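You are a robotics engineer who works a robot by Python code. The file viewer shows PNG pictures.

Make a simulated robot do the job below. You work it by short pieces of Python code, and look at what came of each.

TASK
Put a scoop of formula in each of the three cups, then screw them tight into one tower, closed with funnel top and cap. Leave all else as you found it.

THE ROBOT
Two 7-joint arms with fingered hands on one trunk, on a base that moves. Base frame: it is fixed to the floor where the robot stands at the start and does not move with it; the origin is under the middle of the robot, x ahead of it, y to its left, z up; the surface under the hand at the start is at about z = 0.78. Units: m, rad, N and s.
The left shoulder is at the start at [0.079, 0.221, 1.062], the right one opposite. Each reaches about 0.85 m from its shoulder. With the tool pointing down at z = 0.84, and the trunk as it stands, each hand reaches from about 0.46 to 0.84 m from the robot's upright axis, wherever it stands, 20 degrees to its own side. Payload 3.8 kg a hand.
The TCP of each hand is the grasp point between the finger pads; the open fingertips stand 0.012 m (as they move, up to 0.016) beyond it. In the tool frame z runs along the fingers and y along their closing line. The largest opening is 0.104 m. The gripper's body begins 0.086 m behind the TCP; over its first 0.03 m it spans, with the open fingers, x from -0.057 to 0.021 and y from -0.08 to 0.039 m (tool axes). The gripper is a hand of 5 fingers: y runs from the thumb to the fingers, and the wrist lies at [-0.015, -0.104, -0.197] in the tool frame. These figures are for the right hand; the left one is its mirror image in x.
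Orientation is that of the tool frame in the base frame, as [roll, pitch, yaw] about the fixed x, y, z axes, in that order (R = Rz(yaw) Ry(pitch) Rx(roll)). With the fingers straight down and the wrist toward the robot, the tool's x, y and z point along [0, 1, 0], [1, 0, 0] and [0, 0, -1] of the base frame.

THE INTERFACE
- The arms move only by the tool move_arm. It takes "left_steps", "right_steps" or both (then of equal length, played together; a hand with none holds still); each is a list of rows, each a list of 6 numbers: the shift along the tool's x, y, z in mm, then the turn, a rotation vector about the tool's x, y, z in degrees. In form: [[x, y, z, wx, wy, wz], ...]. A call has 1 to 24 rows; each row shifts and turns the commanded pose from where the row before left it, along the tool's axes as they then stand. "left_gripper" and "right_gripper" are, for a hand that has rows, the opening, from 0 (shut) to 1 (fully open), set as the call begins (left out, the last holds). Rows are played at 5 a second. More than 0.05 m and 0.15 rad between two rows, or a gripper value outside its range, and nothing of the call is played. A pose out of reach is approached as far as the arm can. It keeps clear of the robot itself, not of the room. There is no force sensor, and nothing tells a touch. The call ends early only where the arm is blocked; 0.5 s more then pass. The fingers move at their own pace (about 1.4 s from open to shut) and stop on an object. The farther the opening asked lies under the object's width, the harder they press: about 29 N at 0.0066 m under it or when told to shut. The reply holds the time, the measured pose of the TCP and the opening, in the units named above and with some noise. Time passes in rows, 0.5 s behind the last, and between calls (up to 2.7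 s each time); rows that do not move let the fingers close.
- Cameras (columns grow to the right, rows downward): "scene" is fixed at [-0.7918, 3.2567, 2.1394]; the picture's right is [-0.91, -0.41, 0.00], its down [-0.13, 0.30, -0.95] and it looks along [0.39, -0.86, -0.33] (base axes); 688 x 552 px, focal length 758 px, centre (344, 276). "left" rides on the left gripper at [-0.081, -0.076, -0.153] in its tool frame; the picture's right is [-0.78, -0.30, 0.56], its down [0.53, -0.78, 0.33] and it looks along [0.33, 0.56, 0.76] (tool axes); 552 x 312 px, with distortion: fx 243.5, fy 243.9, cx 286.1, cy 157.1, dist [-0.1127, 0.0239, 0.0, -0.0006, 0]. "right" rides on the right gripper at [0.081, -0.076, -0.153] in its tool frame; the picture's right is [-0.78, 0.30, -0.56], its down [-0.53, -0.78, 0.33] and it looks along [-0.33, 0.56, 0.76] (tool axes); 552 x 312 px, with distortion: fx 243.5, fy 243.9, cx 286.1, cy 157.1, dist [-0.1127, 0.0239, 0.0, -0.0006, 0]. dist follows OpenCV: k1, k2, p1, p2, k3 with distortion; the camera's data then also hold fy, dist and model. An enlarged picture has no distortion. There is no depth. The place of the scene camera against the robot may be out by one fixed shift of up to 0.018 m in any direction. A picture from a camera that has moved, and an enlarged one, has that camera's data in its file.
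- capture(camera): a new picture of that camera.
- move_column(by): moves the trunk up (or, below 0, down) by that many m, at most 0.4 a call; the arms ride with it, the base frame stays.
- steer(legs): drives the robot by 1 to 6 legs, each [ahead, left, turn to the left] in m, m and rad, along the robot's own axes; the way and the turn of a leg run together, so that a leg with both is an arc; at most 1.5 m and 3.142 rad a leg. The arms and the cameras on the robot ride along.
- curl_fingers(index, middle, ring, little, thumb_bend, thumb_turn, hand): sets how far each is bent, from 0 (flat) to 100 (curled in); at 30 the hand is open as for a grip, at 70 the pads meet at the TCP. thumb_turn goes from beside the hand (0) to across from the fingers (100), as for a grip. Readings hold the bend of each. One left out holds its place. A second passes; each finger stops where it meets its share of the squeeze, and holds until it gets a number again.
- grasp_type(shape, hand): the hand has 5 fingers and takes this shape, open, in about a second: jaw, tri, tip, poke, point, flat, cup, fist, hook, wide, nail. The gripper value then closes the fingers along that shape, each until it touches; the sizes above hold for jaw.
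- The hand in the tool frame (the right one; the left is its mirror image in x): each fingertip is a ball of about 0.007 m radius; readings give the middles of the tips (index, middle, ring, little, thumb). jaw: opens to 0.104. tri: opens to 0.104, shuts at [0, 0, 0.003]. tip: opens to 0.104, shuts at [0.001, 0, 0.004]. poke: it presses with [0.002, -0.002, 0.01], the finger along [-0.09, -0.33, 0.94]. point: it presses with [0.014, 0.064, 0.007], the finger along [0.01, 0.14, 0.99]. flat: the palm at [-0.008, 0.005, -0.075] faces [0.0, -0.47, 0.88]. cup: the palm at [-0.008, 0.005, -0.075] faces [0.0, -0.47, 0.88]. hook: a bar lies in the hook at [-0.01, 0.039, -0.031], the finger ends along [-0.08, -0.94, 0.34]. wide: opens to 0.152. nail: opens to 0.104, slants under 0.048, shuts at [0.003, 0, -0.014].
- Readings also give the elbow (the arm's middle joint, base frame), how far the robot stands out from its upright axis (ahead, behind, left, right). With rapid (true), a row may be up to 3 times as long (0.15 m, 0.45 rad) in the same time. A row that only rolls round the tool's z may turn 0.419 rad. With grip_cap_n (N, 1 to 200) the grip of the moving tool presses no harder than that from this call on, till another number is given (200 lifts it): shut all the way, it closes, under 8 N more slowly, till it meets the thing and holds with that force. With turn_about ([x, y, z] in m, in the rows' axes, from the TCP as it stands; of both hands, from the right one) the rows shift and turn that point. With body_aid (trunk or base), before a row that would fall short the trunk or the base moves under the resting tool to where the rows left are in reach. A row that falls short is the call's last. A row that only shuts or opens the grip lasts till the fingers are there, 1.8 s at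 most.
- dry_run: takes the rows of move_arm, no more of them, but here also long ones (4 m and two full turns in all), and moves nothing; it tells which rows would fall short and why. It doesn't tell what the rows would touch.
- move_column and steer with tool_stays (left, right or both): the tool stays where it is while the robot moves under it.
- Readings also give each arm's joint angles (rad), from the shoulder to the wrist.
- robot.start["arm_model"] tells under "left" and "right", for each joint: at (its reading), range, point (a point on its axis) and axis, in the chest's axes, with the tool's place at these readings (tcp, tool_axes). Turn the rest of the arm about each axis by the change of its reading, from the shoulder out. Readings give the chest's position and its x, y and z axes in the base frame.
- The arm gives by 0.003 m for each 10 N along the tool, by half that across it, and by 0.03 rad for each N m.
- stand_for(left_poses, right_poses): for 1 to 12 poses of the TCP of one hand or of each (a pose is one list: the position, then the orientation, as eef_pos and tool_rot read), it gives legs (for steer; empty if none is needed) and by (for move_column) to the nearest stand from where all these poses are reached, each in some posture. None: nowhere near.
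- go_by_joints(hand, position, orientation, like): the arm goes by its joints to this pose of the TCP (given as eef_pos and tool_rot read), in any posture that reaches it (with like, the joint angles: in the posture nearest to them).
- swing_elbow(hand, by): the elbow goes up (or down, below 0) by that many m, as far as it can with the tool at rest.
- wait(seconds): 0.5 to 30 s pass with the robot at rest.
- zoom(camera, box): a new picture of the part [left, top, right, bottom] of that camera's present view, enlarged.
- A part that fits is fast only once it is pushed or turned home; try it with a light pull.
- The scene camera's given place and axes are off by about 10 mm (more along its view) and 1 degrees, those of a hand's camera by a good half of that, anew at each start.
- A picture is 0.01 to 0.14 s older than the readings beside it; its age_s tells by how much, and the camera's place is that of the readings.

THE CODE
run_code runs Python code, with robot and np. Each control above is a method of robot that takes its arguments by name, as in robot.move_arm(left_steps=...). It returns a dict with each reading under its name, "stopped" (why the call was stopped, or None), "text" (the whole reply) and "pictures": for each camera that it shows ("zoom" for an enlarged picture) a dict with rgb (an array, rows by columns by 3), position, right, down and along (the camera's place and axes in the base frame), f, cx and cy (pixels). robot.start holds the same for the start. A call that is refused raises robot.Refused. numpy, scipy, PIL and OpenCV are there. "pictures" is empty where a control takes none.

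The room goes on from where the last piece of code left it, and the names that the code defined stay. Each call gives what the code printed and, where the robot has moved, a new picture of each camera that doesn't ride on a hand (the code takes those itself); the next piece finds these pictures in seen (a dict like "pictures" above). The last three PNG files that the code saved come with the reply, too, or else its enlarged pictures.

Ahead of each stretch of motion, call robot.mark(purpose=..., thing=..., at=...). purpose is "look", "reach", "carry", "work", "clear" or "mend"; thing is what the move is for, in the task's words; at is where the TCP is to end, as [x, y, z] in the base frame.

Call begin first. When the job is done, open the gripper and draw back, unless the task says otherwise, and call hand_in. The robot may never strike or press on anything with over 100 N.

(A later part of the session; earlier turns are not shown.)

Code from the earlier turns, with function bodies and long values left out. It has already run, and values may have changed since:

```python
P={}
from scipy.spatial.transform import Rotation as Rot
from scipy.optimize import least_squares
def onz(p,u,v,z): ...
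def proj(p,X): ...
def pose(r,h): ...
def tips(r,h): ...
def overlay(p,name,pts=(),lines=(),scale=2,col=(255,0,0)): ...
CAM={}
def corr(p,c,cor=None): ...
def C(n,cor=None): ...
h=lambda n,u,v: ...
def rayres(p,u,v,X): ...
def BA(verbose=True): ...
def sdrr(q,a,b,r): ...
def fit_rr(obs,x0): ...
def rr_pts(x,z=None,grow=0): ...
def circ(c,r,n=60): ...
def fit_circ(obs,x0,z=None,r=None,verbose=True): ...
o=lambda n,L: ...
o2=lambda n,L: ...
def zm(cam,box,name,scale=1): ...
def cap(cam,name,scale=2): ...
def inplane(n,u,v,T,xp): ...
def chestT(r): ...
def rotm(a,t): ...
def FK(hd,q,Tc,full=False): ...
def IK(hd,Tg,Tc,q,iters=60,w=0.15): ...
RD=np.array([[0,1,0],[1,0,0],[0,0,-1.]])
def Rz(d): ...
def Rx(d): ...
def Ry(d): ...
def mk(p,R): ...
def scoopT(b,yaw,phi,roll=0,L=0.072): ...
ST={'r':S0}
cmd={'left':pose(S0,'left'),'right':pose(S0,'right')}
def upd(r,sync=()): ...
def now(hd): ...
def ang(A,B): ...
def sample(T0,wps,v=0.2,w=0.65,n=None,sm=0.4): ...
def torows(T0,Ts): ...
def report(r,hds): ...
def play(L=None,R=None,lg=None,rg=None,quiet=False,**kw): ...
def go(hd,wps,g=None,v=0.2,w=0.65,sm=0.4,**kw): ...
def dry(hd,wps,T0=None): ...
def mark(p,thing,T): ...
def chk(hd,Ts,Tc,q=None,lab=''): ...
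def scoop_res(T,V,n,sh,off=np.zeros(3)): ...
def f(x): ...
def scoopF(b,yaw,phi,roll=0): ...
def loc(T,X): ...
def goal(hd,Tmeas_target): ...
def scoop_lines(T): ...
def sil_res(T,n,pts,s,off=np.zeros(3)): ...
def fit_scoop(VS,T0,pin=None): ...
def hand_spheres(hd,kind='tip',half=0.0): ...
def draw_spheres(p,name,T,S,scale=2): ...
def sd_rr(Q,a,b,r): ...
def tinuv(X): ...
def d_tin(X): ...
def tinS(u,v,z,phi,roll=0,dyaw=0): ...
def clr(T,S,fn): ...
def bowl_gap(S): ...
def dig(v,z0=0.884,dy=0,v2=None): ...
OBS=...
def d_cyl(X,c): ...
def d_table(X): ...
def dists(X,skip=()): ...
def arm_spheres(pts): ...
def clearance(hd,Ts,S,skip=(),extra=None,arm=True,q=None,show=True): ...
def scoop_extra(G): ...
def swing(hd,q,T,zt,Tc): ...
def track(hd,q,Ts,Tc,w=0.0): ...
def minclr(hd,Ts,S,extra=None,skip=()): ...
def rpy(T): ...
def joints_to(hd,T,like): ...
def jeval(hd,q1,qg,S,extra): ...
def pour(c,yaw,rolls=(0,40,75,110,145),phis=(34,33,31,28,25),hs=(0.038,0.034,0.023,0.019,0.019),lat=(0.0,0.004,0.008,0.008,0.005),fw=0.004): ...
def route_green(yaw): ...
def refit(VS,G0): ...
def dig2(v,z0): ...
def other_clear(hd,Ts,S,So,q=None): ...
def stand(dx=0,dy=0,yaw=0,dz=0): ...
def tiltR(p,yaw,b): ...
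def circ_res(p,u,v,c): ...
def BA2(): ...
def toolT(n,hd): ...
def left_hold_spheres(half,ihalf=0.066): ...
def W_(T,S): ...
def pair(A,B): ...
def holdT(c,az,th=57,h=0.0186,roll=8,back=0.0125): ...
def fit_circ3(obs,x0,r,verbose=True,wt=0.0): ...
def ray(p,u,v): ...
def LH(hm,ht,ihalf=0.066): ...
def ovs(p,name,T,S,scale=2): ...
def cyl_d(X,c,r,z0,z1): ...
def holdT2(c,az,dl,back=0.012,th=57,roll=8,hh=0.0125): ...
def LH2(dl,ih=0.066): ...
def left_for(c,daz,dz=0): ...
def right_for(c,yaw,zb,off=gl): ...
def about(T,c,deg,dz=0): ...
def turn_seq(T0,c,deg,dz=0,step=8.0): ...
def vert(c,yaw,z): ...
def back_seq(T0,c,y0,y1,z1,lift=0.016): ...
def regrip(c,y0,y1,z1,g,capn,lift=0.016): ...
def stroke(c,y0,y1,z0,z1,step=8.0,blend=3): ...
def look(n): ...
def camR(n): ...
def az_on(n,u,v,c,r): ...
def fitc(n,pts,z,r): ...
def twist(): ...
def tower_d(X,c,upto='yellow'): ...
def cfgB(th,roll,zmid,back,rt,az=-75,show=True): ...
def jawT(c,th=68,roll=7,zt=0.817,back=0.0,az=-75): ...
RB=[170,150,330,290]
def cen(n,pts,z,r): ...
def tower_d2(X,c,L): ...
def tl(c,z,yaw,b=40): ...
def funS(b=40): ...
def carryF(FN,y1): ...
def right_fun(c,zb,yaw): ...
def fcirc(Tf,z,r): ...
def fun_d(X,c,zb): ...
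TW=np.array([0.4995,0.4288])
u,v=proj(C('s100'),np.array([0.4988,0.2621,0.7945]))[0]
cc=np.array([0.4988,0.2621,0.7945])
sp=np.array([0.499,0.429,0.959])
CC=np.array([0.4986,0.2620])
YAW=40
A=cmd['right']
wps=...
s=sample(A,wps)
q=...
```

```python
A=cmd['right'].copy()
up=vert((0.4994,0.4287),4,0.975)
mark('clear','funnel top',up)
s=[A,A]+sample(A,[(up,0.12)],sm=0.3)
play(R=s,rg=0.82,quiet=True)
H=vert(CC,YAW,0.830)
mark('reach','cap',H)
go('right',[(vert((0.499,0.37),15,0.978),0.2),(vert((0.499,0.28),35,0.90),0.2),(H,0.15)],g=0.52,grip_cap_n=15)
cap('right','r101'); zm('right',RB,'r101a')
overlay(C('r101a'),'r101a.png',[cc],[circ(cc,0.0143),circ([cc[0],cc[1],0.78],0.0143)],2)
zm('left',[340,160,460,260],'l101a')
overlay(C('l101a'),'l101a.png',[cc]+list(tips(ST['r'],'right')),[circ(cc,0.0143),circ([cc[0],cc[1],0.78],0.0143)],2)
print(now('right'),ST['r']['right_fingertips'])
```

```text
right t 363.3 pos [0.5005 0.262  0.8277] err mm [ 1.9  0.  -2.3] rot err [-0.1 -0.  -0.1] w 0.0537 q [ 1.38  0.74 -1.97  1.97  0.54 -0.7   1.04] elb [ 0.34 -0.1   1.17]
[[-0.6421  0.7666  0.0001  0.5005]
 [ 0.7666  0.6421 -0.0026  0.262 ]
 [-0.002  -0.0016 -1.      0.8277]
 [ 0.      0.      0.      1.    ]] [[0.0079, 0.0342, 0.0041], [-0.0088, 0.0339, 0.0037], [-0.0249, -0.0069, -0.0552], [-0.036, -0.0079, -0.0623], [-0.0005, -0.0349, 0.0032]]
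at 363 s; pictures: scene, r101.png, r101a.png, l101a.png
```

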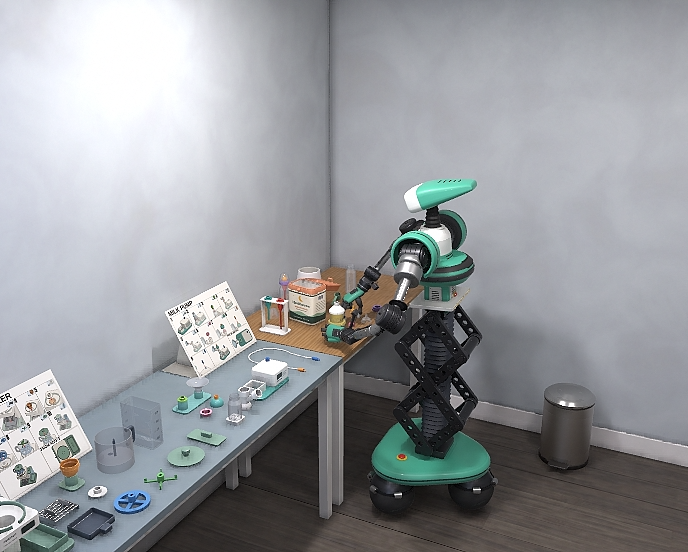

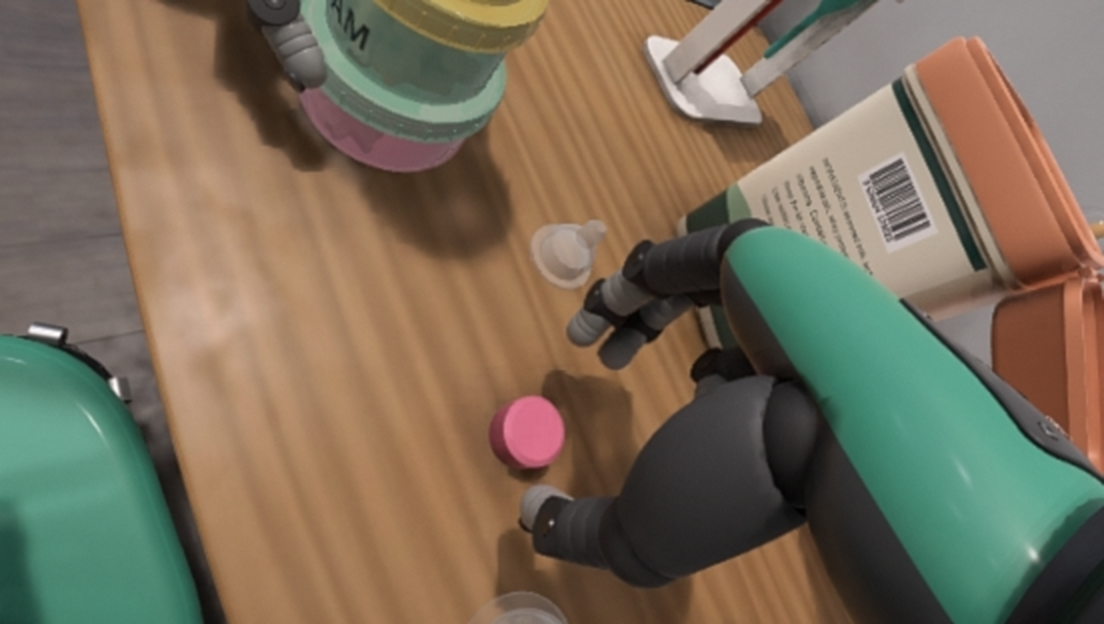

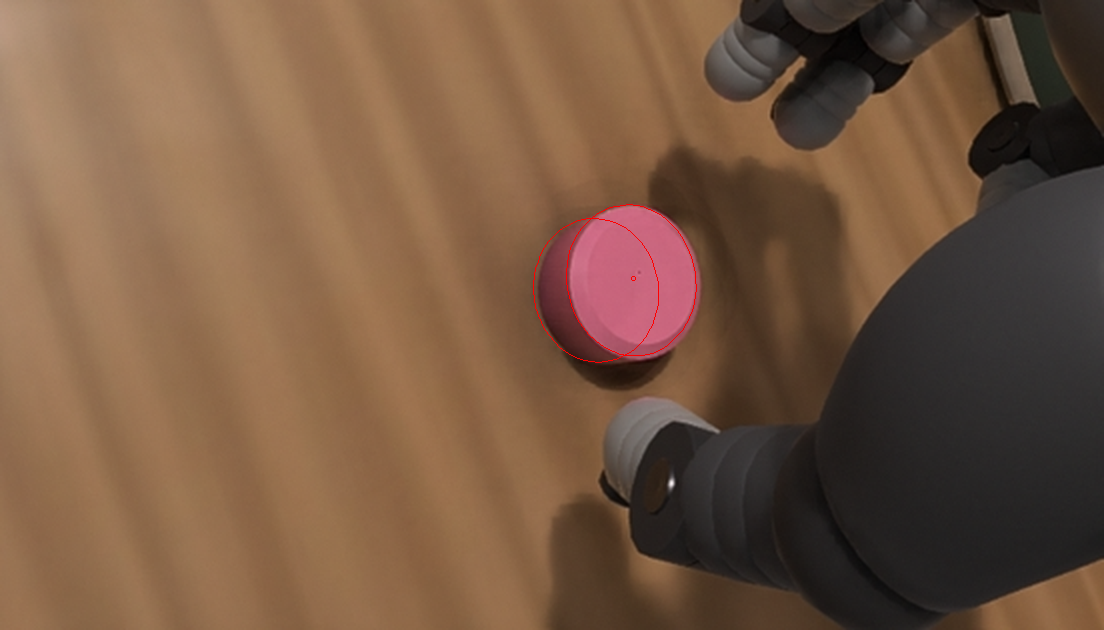

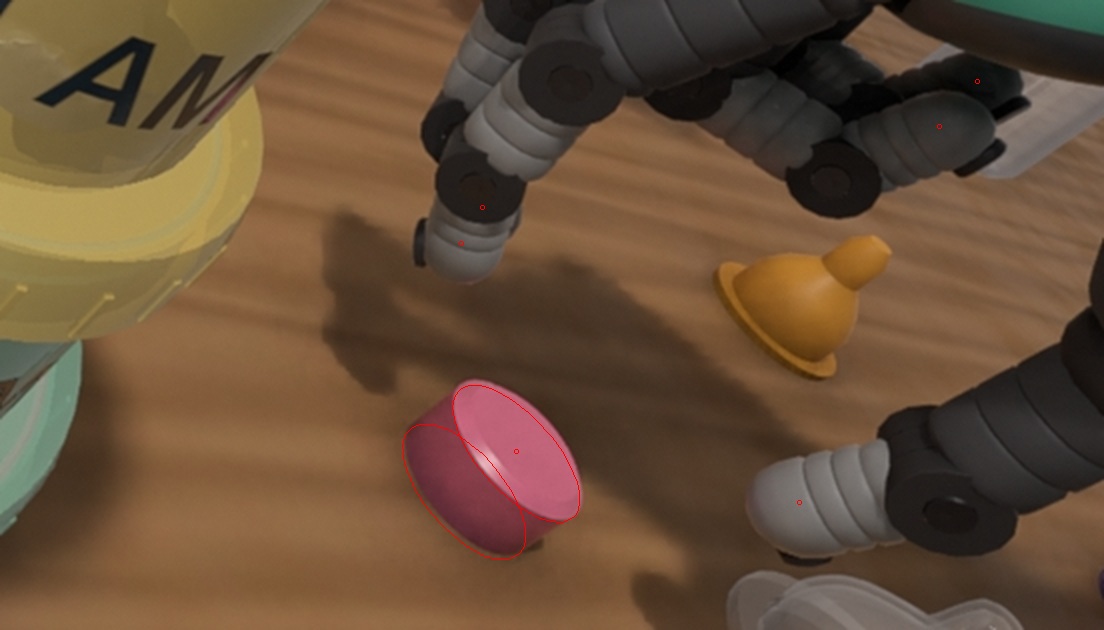

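```python
obs=o2('r101a',[(630,205),(568,275),(700,290),(640,360),(585,225),(683,232),(590,338),(682,340)])
x=fit_circ(obs,[0.499,0.262,0.7945,0.0143],z=0.7945)
p=C('r101a'); Tcam=None
zm('right',[60,110,150,190],'r101b')
print(onz(C('r101'),103,150,0.78))
rs=[robot.capture(camera='right') for i in range(4)]
print(rs[0].keys())
print([z['pictures']['right']['position'] for z in rs], P['r101a']['position'], P['r101']['position'])
```

```text
[0.4992 0.2616 0.7945 0.0147] [-0.1 -0.1 -0.1 -0.   0.2  0.1  0.   0.1]
[0.4051 0.351  0.78  ]
dict_keys(['stopped', 'text', 'taken', 'pictures'])
[array([0.3885, 0.2763, 0.9797]), array([0.3885, 0.2763, 0.9797]), array([0.3885, 0.2763, 0.9797]), array([0.3885, 0.2763, 0.9797])] [0.3885 0.2763 0.9797] [0.3885 0.2763 0.9797]
at 363 s; pictures: r101b.png
```

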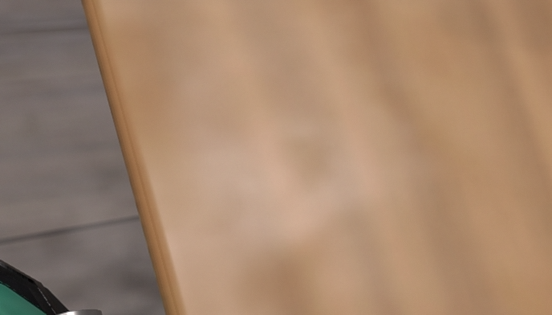

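```python
R_=Rz(YAW)@RD
cxy=x[:2]+(-0.0007*R_[:2,1]+0.0005*R_[:2,0])
off=cmd['right'][:3,3]-now('right')[:3,3]; print(off)
G=mk(np.r_[cxy+off[:2]*0.8,0.7948+off[2]],R_); print(G[:3,3])
mark('reach','cap',G)
go('right',[(G,0.06)],g=0.42)
zm('right',RB,'r102a')
cc=np.array([0.4992,0.2616,0.7945])
overlay(C('r102a'),'r102a.png',[cc]+list(tips(ST['r'],'right')),[circ(cc,0.0146),circ([cc[0],cc[1],0.78],0.0146)],2)
zm('left',[355,195,445,265],'l102a')
overlay(C('l102a'),'l102a.png',[cc]+list(tips(ST['r'],'right')),[circ(cc,0.0146),circ([cc[0],cc[1],0.78],0.0146)],2)
print(tips(ST['r'],'right'))
```

```text
[-0.0019  0.      0.0023]
[0.4969 0.2615 0.7971]
right t 364.8 pos [0.4974 0.2621 0.7945] err mm [ 0.5  0.6 -2.6] rot err [-0.1 -0.1 -0.1] w 0.0441 q [ 1.3   0.71 -1.98  1.9   0.44 -0.66  1.09] elb [ 0.34 -0.09  1.15]
[[0.5146 0.2868 0.79  ]
 [0.525  0.274  0.7913]
 [0.508  0.2387 0.8498]
 [0.5143 0.2295 0.8569]
 [0.4747 0.2424 0.7918]]
at 365 s; pictures: scene, r102a.png, l102a.png
```

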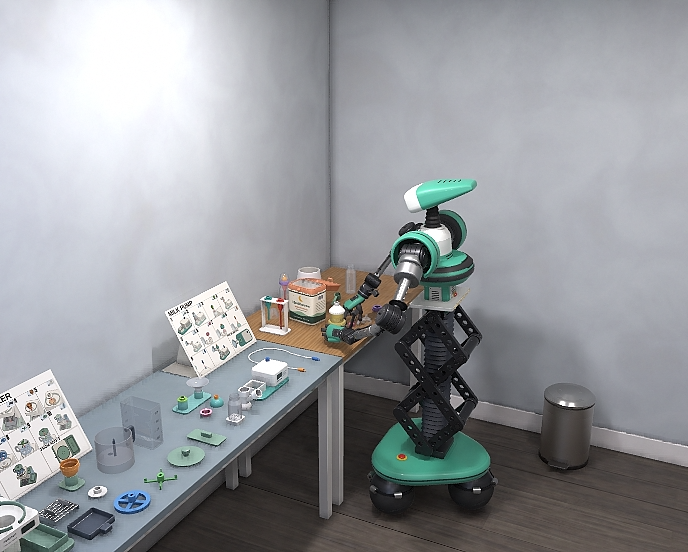

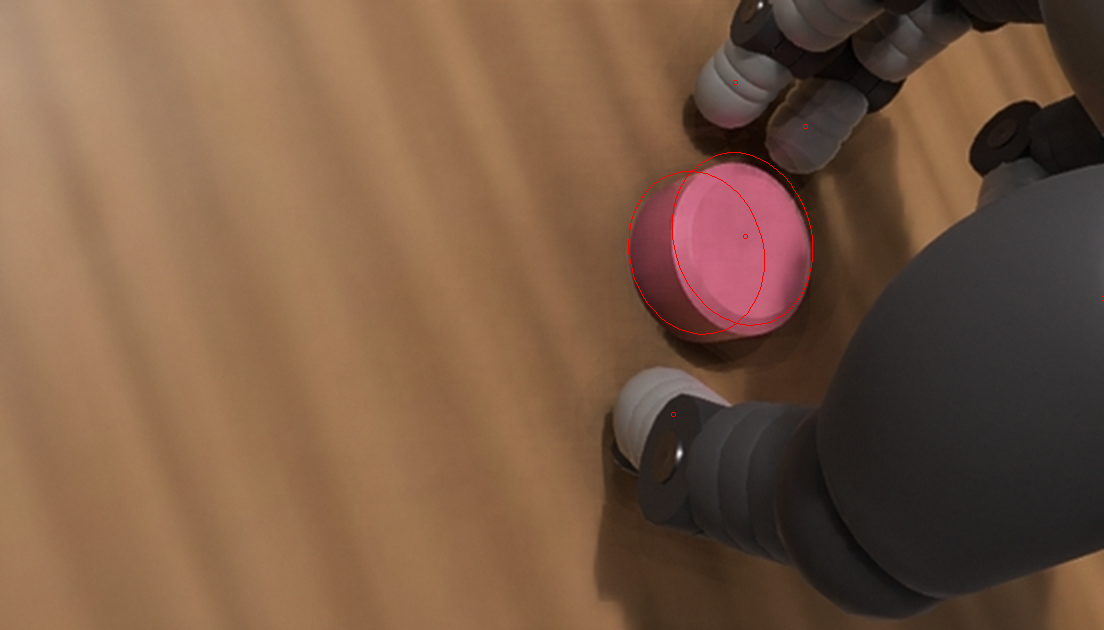

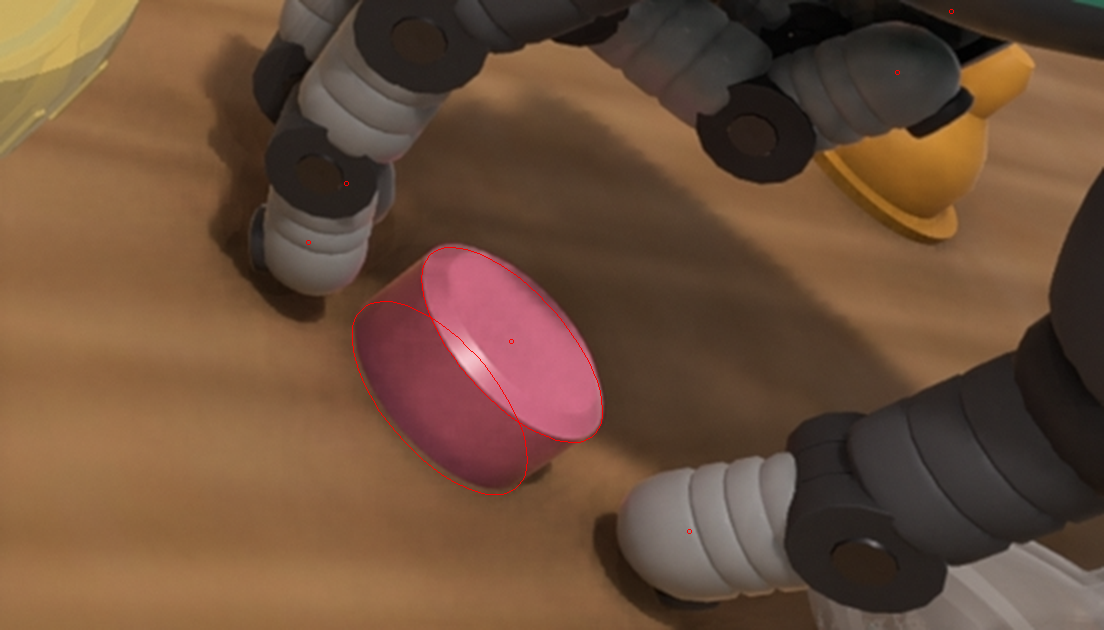

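```python
obs=o2('r102a',[(735,162),(672,240),(812,255),(750,336),(690,182),(790,188),(695,305),(797,312)])
x=fit_circ(obs,[0.499,0.262,0.7945,0.0146],r=0.0146)
print(loc(now('right'),x[:3]))
x=fit_circ(obs,[0.499,0.262,0.7945,0.0146],z=0.7945)
print(loc(now('right'),x[:3]))
obsl=o2('l102a',[(445,243),(422,275),(603,410),(580,443),(500,402),(540,295)])
xl=fit_circ(obsl+obs,[0.499,0.262,0.7945,0.0146])
print(ST['r']['right_fingertips'])
```

```text
[0.4979 0.2603 0.7952 0.0146] [-0.2 -0.  -0.3  0.1  0.   0.4  0.  -0. ]
[-0.0017 -0.0007 -0.0007]
[0.4984 0.2602 0.7945 0.0147] [-0.2 -0.  -0.3  0.1  0.   0.4  0.   0. ]
[-0.0021 -0.0004  0.    ]
[0.4995 0.2601 0.7937 0.0147] [ 0.9  0.2 -0.4 -0.2 -1.1  0.1 -0.4  0.5 -0.8  0.3  0.2 -0.1  0.5 -0.1]
[[0.0079, 0.0291, 0.0045], [-0.0086, 0.0288, 0.0032], [-0.0249, -0.0069, -0.0552], [-0.036, -0.0079, -0.0623], [-0.0005, -0.0301, 0.0027]]
at 365 s; pictures: none, as the robot has not moved
```

```python
G2=cmd['right']@mk([-0.0014,-0.001,0.0008],np.eye(3))
mark('reach','cap',G2)
play(R=[G2],quiet=True)
play(R=[G2,G2],rg=0.0,grip_cap_n=15)
print(ST['r']['right_fingertips'],ST['r']['right_bend'])
zm('right',RB,'r103a')
zm('left',[355,195,445,265],'l103a')
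overlay(C('r103a'),'r103a.png',list(tips(ST['r'],'right')),[],2)
overlay(C('l103a'),'l103a.png',list(tips(ST['r'],'right')),[],2)
```

```text
right t 367.2 pos [0.4969 0.261  0.7933] err mm [-0.1  1.2 -3. ] rot err [ 0.  -0.2 -0.2] w 0.0225 q [ 1.3   0.72 -1.98  1.9   0.44 -0.66  1.09] elb [ 0.34 -0.09  1.16]
[[0.0096, 0.0181, 0.0035], [-0.0092, 0.0179, 0.0045], [-0.025, -0.0071, -0.058], [-0.0362, -0.0078, -0.0651], [0.0011, -0.0194, 0.003]] [62.0, 62.0, 97.0, 99.0, 61.0, 100.0]
at 367 s; pictures: scene, r103a.png, l103a.png
```

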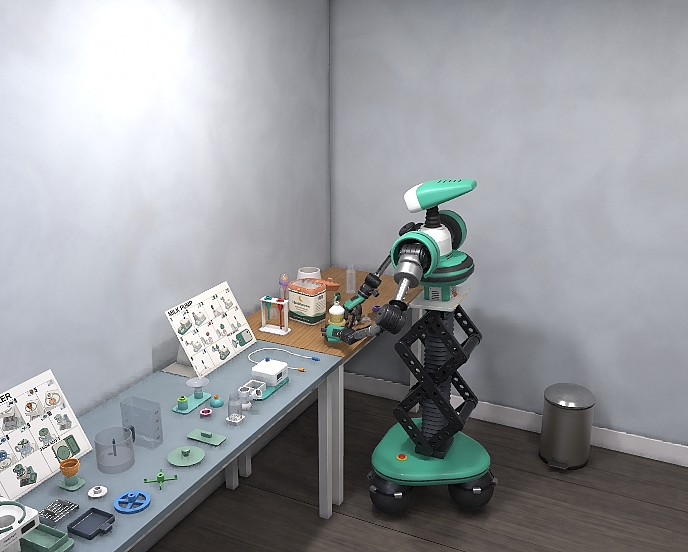

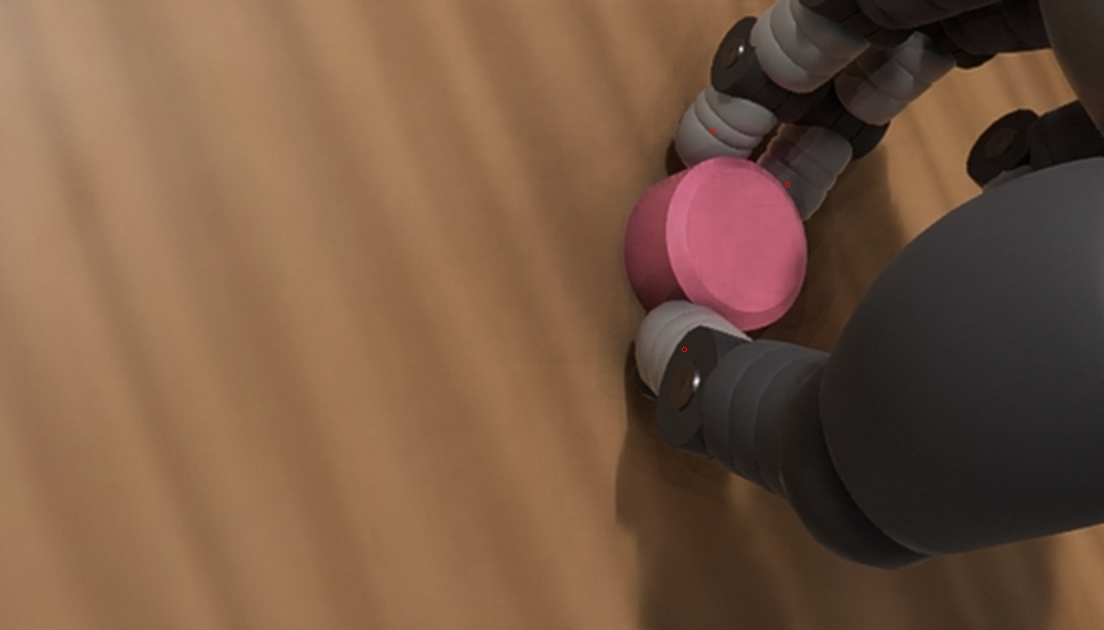

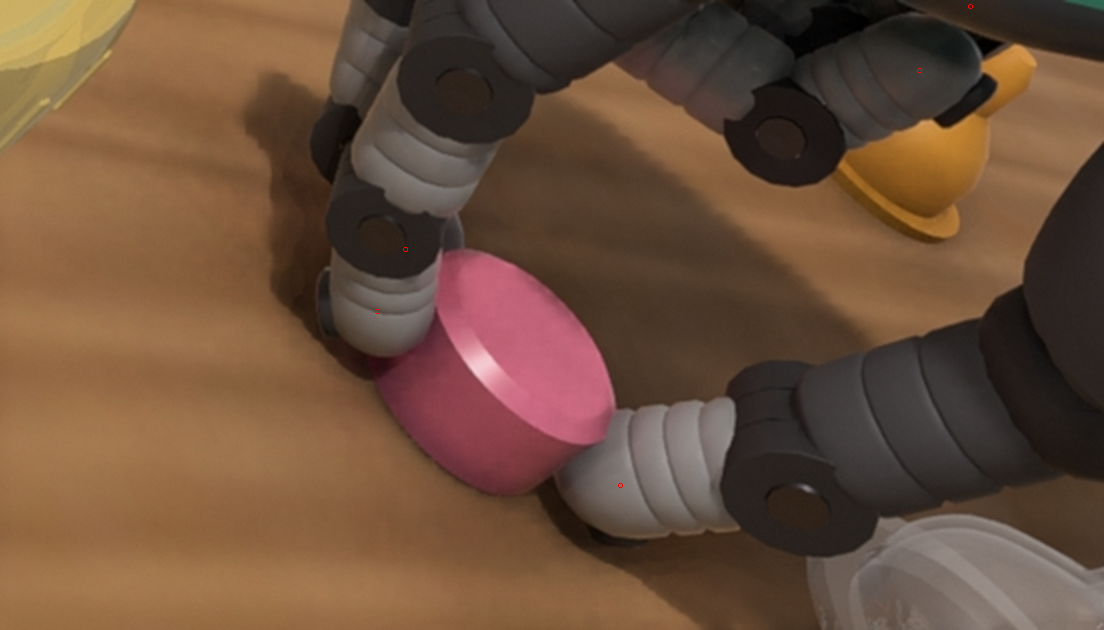

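```python
A=cmd['right'].copy(); a=A[:3,3]
Y2=60
Hh=vert((0.4975,0.4288),Y2,0.9825)
wps=[(vert(a[:2],YAW,0.83),0.1),(vert((0.497,0.29),46,0.92),0.2),(vert((0.497,0.345),54,0.992),0.2),(vert((0.4975,0.42),Y2,0.995),0.15),(vert((0.4975,0.4288),Y2,0.991),0.05),(Hh,0.03)]
s=sample(A,wps)
OBS['tower']=[0.499,0.429,0.041,0.925]; OBS['spout']=[0.499,0.429,0.02,0.959]
q=clearance('right',s,hand_spheres('right','tri',0.012),skip=('table','cap','pink','green','yellow','funnel'),extra=np.array([[0,0,0.004,0.0146]]))
print(q)
mark('carry','cap',Hh)
play(R=s)
zm('right',[240,160,340,250],'r104a')
zm('left',[350,0,440,65],'l104a')
overlay(C('r104a'),'r104a.png',[],[],2)
overlay(C('l104a'),'l104a.png',[],[],2)
print(ST['r']['right_fingertips'])
```

```text
22:cteat/h51 25:cteat/h49 38:cteat/h47 62:cteat/h46 65:tower/h6 54:tower/h2 48:tower/h0 35:spout/h0 24:spout/h0 16:spout/o79 14:spout/o79 10:spout/o79 6:spout/o79 4:spout/o79 | margin 0.43 err 0.000
[ 1.6351  0.3419 -1.7541  1.8267  1.1794 -0.8276  0.6035]
right t 370.3 pos [0.4971 0.4293 0.9798] err mm [-0.4  0.5 -2.7] rot err [-0.  -0.2 -0.2] w 0.0235 q [ 1.7   0.32 -1.84  1.82  1.19 -0.76  0.65] elb [0.4  0.02 1.26]
[[0.0096, 0.0177, 0.0028], [-0.0082, 0.0168, 0.0024], [-0.024, -0.0046, -0.0644], [-0.0375, -0.0049, -0.0714], [0.0011, -0.0194, 0.003]]
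at 370 s; pictures: scene, r104a.png, l104a.png
```

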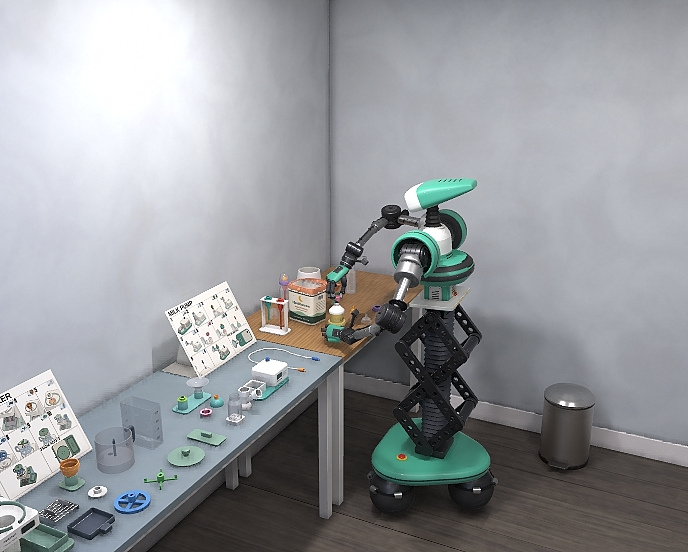

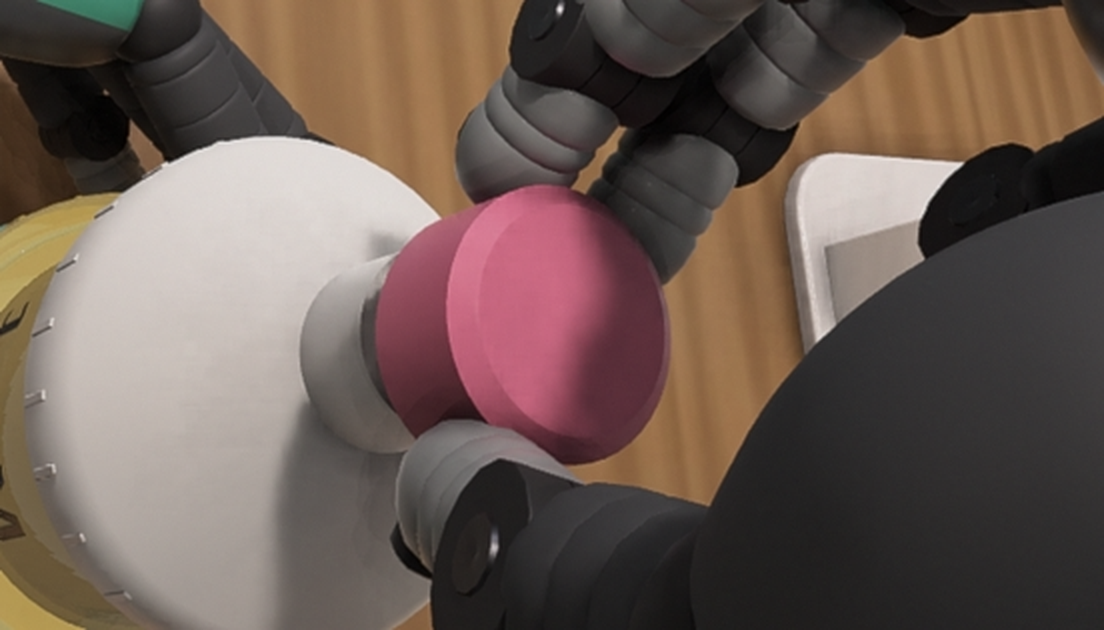

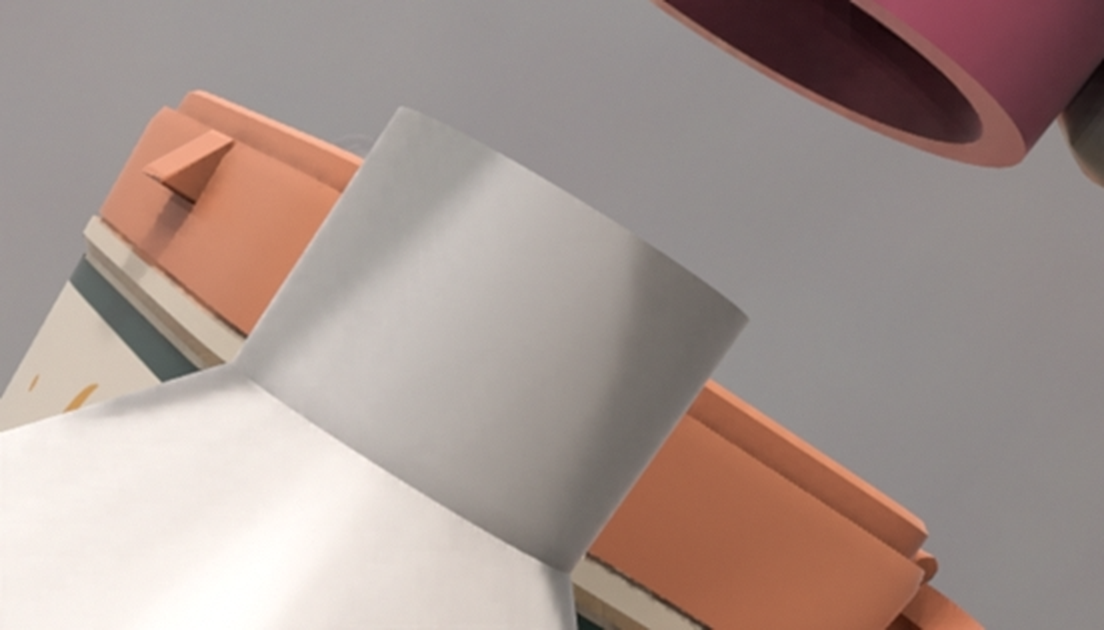

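```python
def ring(c,ax,dz,r,n=360):
    R=Rot.from_rotvec([ax[0],ax[1],0]).as_matrix(); t=np.linspace(0,2*np.pi,n)
    return np.array(c)+np.c_[r*np.cos(t),r*np.sin(t),np.full(n,dz)]@R.T
def segd(Q,p):
    a=Q[:-1];b=Q[1:];d=b-a;t=np.clip(((p-a)*d).sum(1)/((d*d).sum(1)+1e-12),0,1);return np.sqrt((((a+t[:,None]*d)-p)**2).sum(1)).min()
def rings(x):
    sc,sa,cc_,ca,lo=x[0:3],x[3:5],x[5:8],x[8:10],x[10:13]; hs,hc,rc,ri,rs=x[13:18]
    return dict(st=ring(sc,sa,0,rs),sb=ring(sc,sa,-hs,rs),cb=ring(cc_,ca,0,rc),ci=ring(cc_,ca,0,ri),ct=ring(cc_,ca,hc,rc)),lo
def fitcs(O,x0,prior,show=True):
    cams={n:C(n) for n in O}
    def f(x):
        Rg,lo=rings(x); out=[]
        for n,dd in O.items():
            p=cams[n]; o=lo if CAM[n]=='left' else 0
            k=np.linalg.norm(x[0:3]-p['position'])/p['f']*1e3
            for key,pts in dd.items():
                Q=proj(p,Rg[key]+o)
                out+=[segd(Q,np.array(q)/2)*k/0.1 for q in pts]
        return np.r_[out,(x-x0)/prior]
    s=least_squares(f,x0,x_scale=prior,loss='soft_l1'); x=s.x
    if show:
        print('spout',np.round(x[0:3],4),np.round(np.degrees(x[3:5]),1),'cap',np.round(x[5:8],4),np.round(np.degrees(x[8:10]),1),'cap-spout mm',np.round((x[5:8]-x[0:3])*1e3,2),'lo',np.round(x[10:13]*1e3,1),'dims',np.round(x[13:]*1e3,2),'rms',np.round(np.sqrt((s.fun[:-18]**2).mean())*0.1,3))
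        cov=np.linalg.inv(s.jac.T@s.jac); D=np.zeros((3,18)); D[:,5:8]=np.eye(3); D[:,0:3]=-np.eye(3); print('sd mm',np.sqrt(np.diag(D@cov@D.T))*1e3)
        Rg,lo=rings(x)
        for n in O: overlay(cams[n],n+'.png',[],[v+(lo if CAM[n]=='left' else 0) for v in Rg.values()],2,col=(0,255,0))
    return x
O={'r104a':dict(ct=[(447,305),(465,235),(500,197),(550,185),(600,205),(650,260),(670,340),(655,410),(620,450),(575,464),(470,400)],cb=[(376,330),(385,275),(410,240),(385,385),(410,432)],st=[(360,330),(366,298),(385,263),(368,375)],sb=[(300,350),(312,305),(335,277),(312,400),(345,438),(385,453)]),
 'l104a':dict(st=[(402,106),(749,318),(500,153),(640,236)],sb=[(236,365),(570,571),(400,480)],cb=[(655,3),(760,72),(850,122),(950,160),(1000,167),(1025,150),(1000,110),(940,48),(885,8)],ci=[(760,65),(850,113),(950,142),(982,128),(940,70),(860,5)])}
x0=np.array([0.498,0.428,0.958,0,0, 0.497,0.429,0.967,0,0, 0,0,0, 0.014,0.0145,0.0146,0.0117,0.011])
prior=np.array([.01,.01,.01,.02,.02,.01,.01,.01,.05,.05,.002,.002,.002,.001,.001,.0004,.001,.0003])
xs=fitcs(O,x0,prior)
```

```text
spout [0.498  0.4289 0.9592] [-0.2  0.5] cap [0.4963 0.4267 0.9704] [0.7 0.7] cap-spout mm [-1.7  -2.19 11.24] lo [0.8 2.9 0.7] dims [14.13 13.72 14.26 11.93 11.36] rms 0.098
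sd mm [0.2028 0.1146 0.1503]
at 370 s; pictures: r104a.png, l104a.png
```

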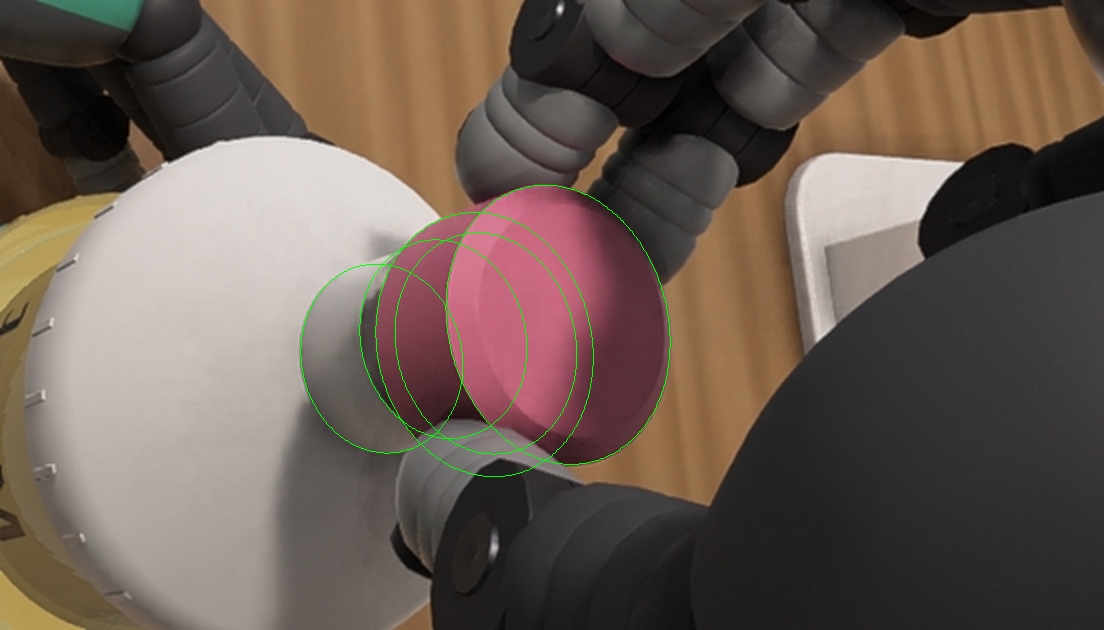

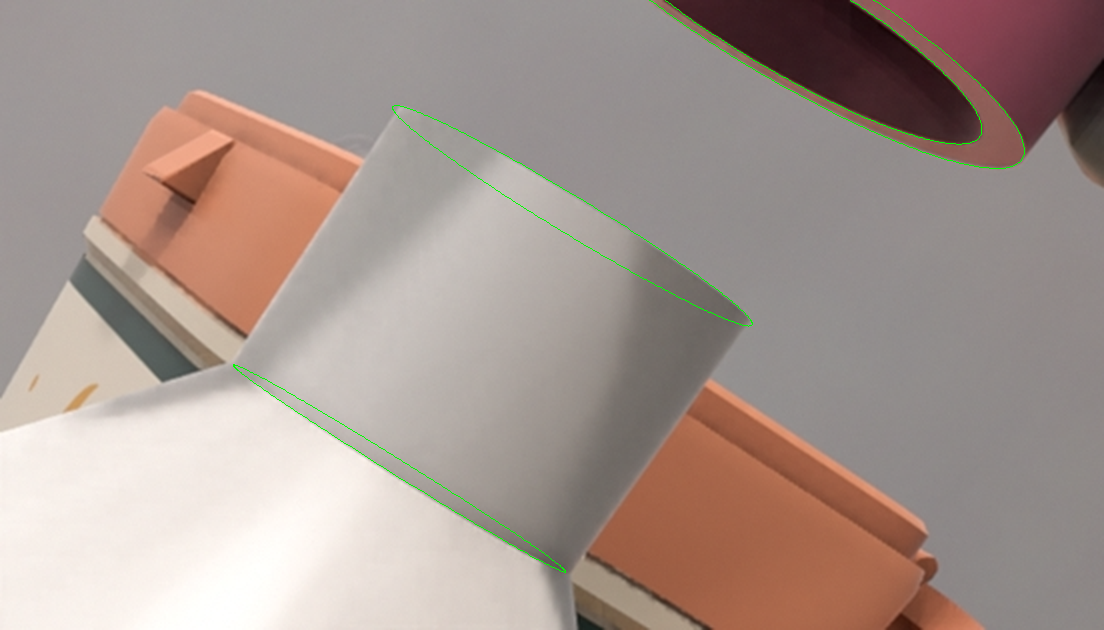

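```python
T=cmd['right'].copy(); T[:3,3]+=[0.0017,0.0022,-0.0087]
T[:3,:3]=Rot.from_rotvec(np.radians([-0.6,-0.2,0])).as_matrix()@T[:3,:3]
T[:3,3]+=[0.0,0.0001,0]
mark('carry','cap',T)
go('right',[(T,0.03)],sm=0.2)
zm('right',[240,160,340,250],'r105a')
zm('left',[350,0,440,65],'l105a')
overlay(C('r105a'),'r105a.png',[],[],2)
overlay(C('l105a'),'l105a.png',[],[],2)
```

```text
right t 371.2 pos [0.497  0.4327 0.9712] err mm [-2.2  1.6 -2.6] rot err [ 0.1 -0.1 -0.2] w 0.0233 q [ 1.69  0.3  -1.85  1.81  1.17 -0.76  0.66] elb [0.4  0.02 1.26]
at 371 s; pictures: scene, r105a.png, l105a.png
```

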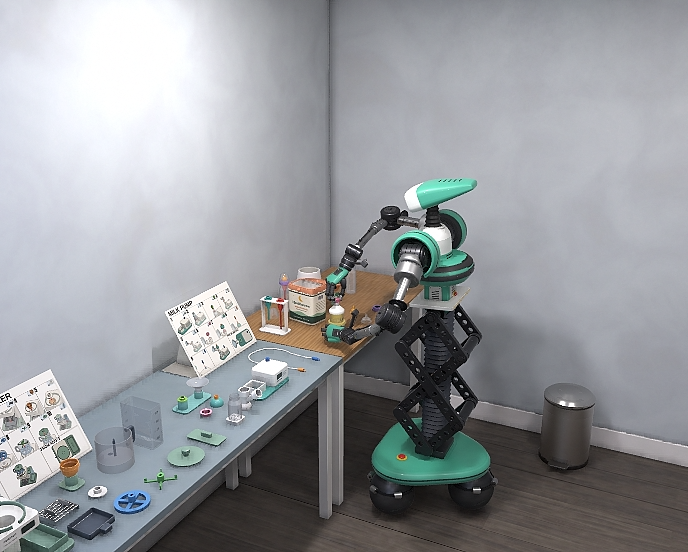

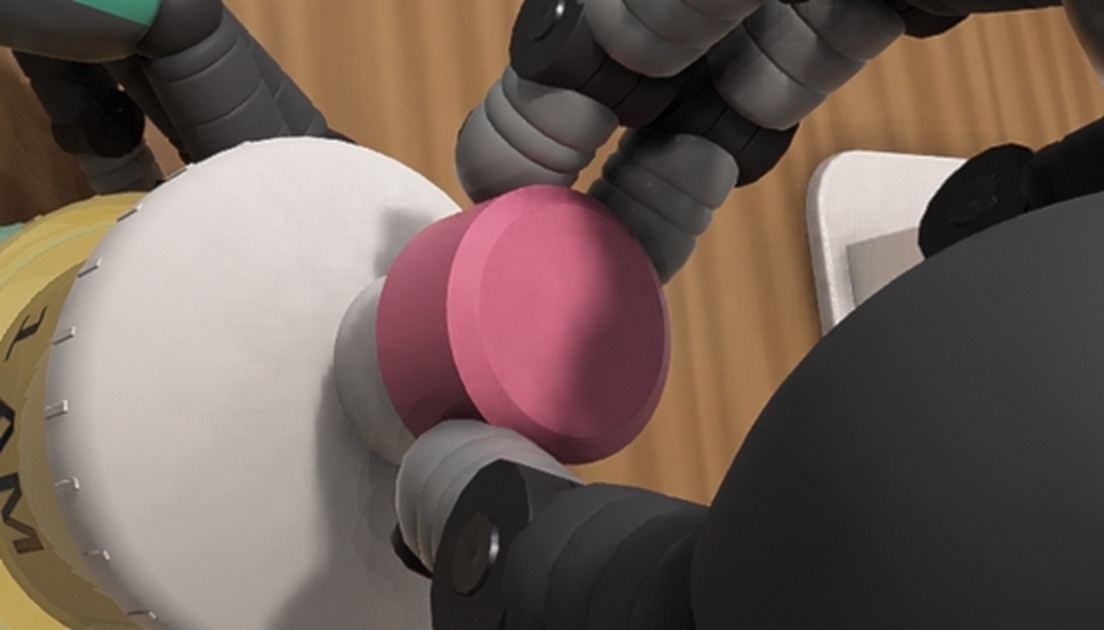

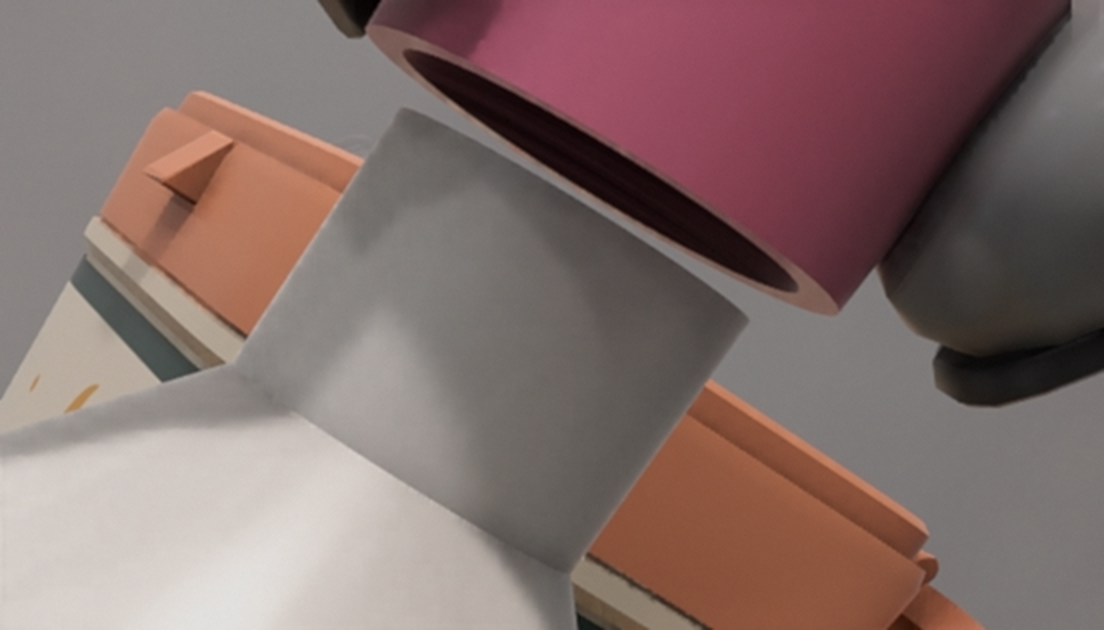

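```python
O={'r105a':dict(ct=[(447,305),(465,235),(500,197),(550,185),(600,205),(650,260),(670,340),(655,410),(620,450),(575,464),(470,400)],cb=[(376,330),(385,275),(410,240),(385,385),(410,432)],sb=[(334,360),(343,318),(365,290),(345,408),(370,445),(395,461)]),
 'l105a':dict(st=[(402,107),(749,320),(500,154),(640,238)],sb=[(236,366),(570,572),(400,481)],cb=[(367,32),(385,26),(450,48),(600,122),(750,220),(820,280),(838,308),(825,315),(700,258),(600,203),(450,108)],ci=[(402,52),(420,51),(600,133),(750,235),(798,285),(785,291),(700,252),(600,198),(450,100)])}
x1=xs.copy(); x1[5:8]+=[0.0017,0.0022,-0.0087]; x1[10:13]=0; x1[3:5]=0
pr=prior.copy(); pr[13:]=[.0002,.0002,.0002,.0002,.0002]
xs2=fitcs(O,x1,pr)
```

```text
spout [0.4986 0.4304 0.9581] [-1.2  0.2] cap [0.4979 0.4308 0.9602] [-0.1  1. ] cap-spout mm [-0.68  0.37  2.16] lo [-1.4  3.   1.8] dims [13.95 13.7  14.33 11.97 11.26] rms 0.117
sd mm [0.2854 0.0956 0.0742]
at 371 s; pictures: r105a.png, l105a.png
```

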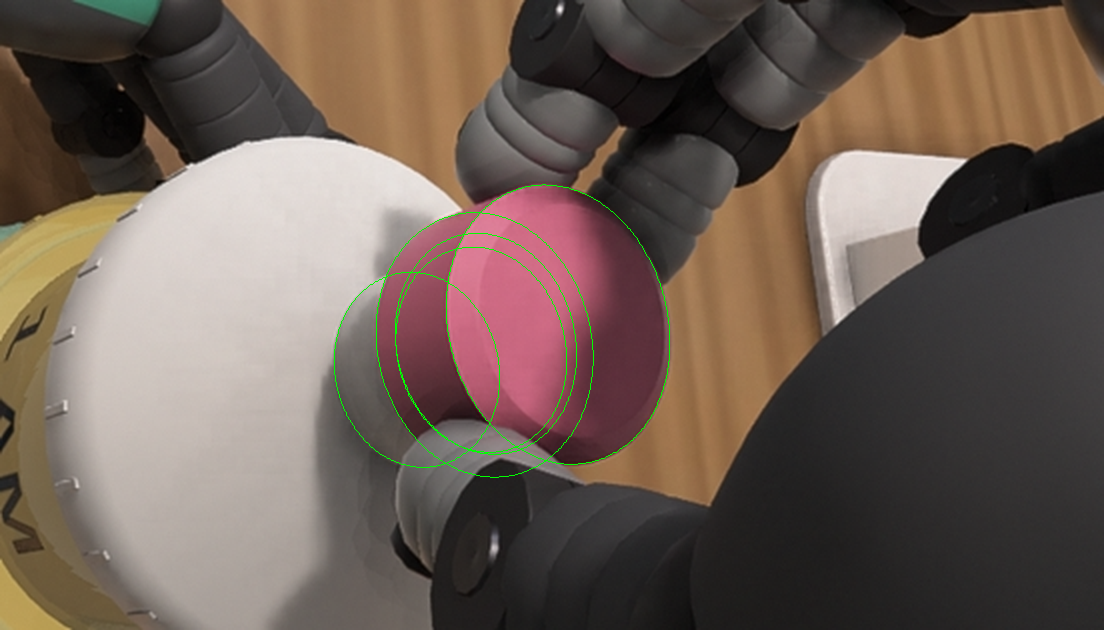

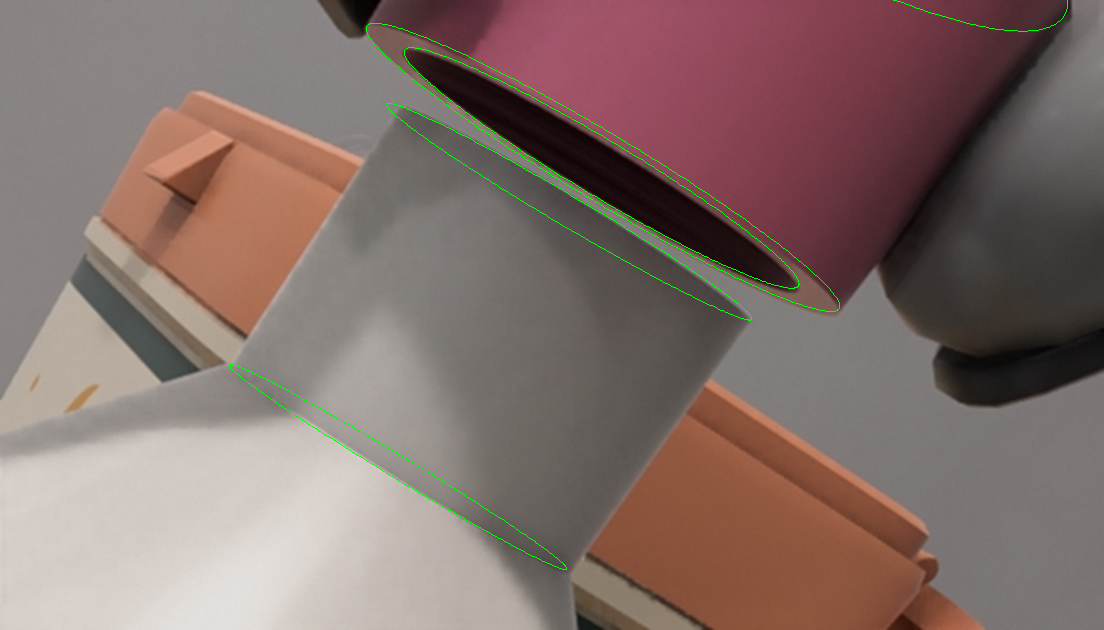

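```python
T0c=cmd['right'].copy()
T1=T0c.copy(); T1[:3,3]+=[0.0005,-0.0003,-0.001]
T2=T1.copy(); T2[2,3]-=0.007
mark('work','cap',T2)
go('right',[(T1,0.015),(T2,0.02)],sm=0.2)
twist()
zm('right',[240,160,340,250],'r106a')
zm('left',[350,0,440,65],'l106a')
overlay(C('r106a'),'r106a.png',[],[],2)
overlay(C('l106a'),'l106a.png',[],[],2)
```

```text
right t 372.5 pos [0.5    0.4313 0.9669] err mm [0.3 0.5 1.1] rot err [ 0.3 -0.3 -0.2] w 0.0232 q [ 1.68  0.3  -1.85  1.8   1.16 -0.75  0.66] elb [0.41 0.02 1.25]
left [-0.1292  0.0037 -0.0505] [ 0.4294  0.4487 -0.961 ]
right [ 0.2642 -0.3345 -0.1695] [0.3 0.5 1.1]
at 372 s; pictures: scene, r106a.png, l106a.png
```

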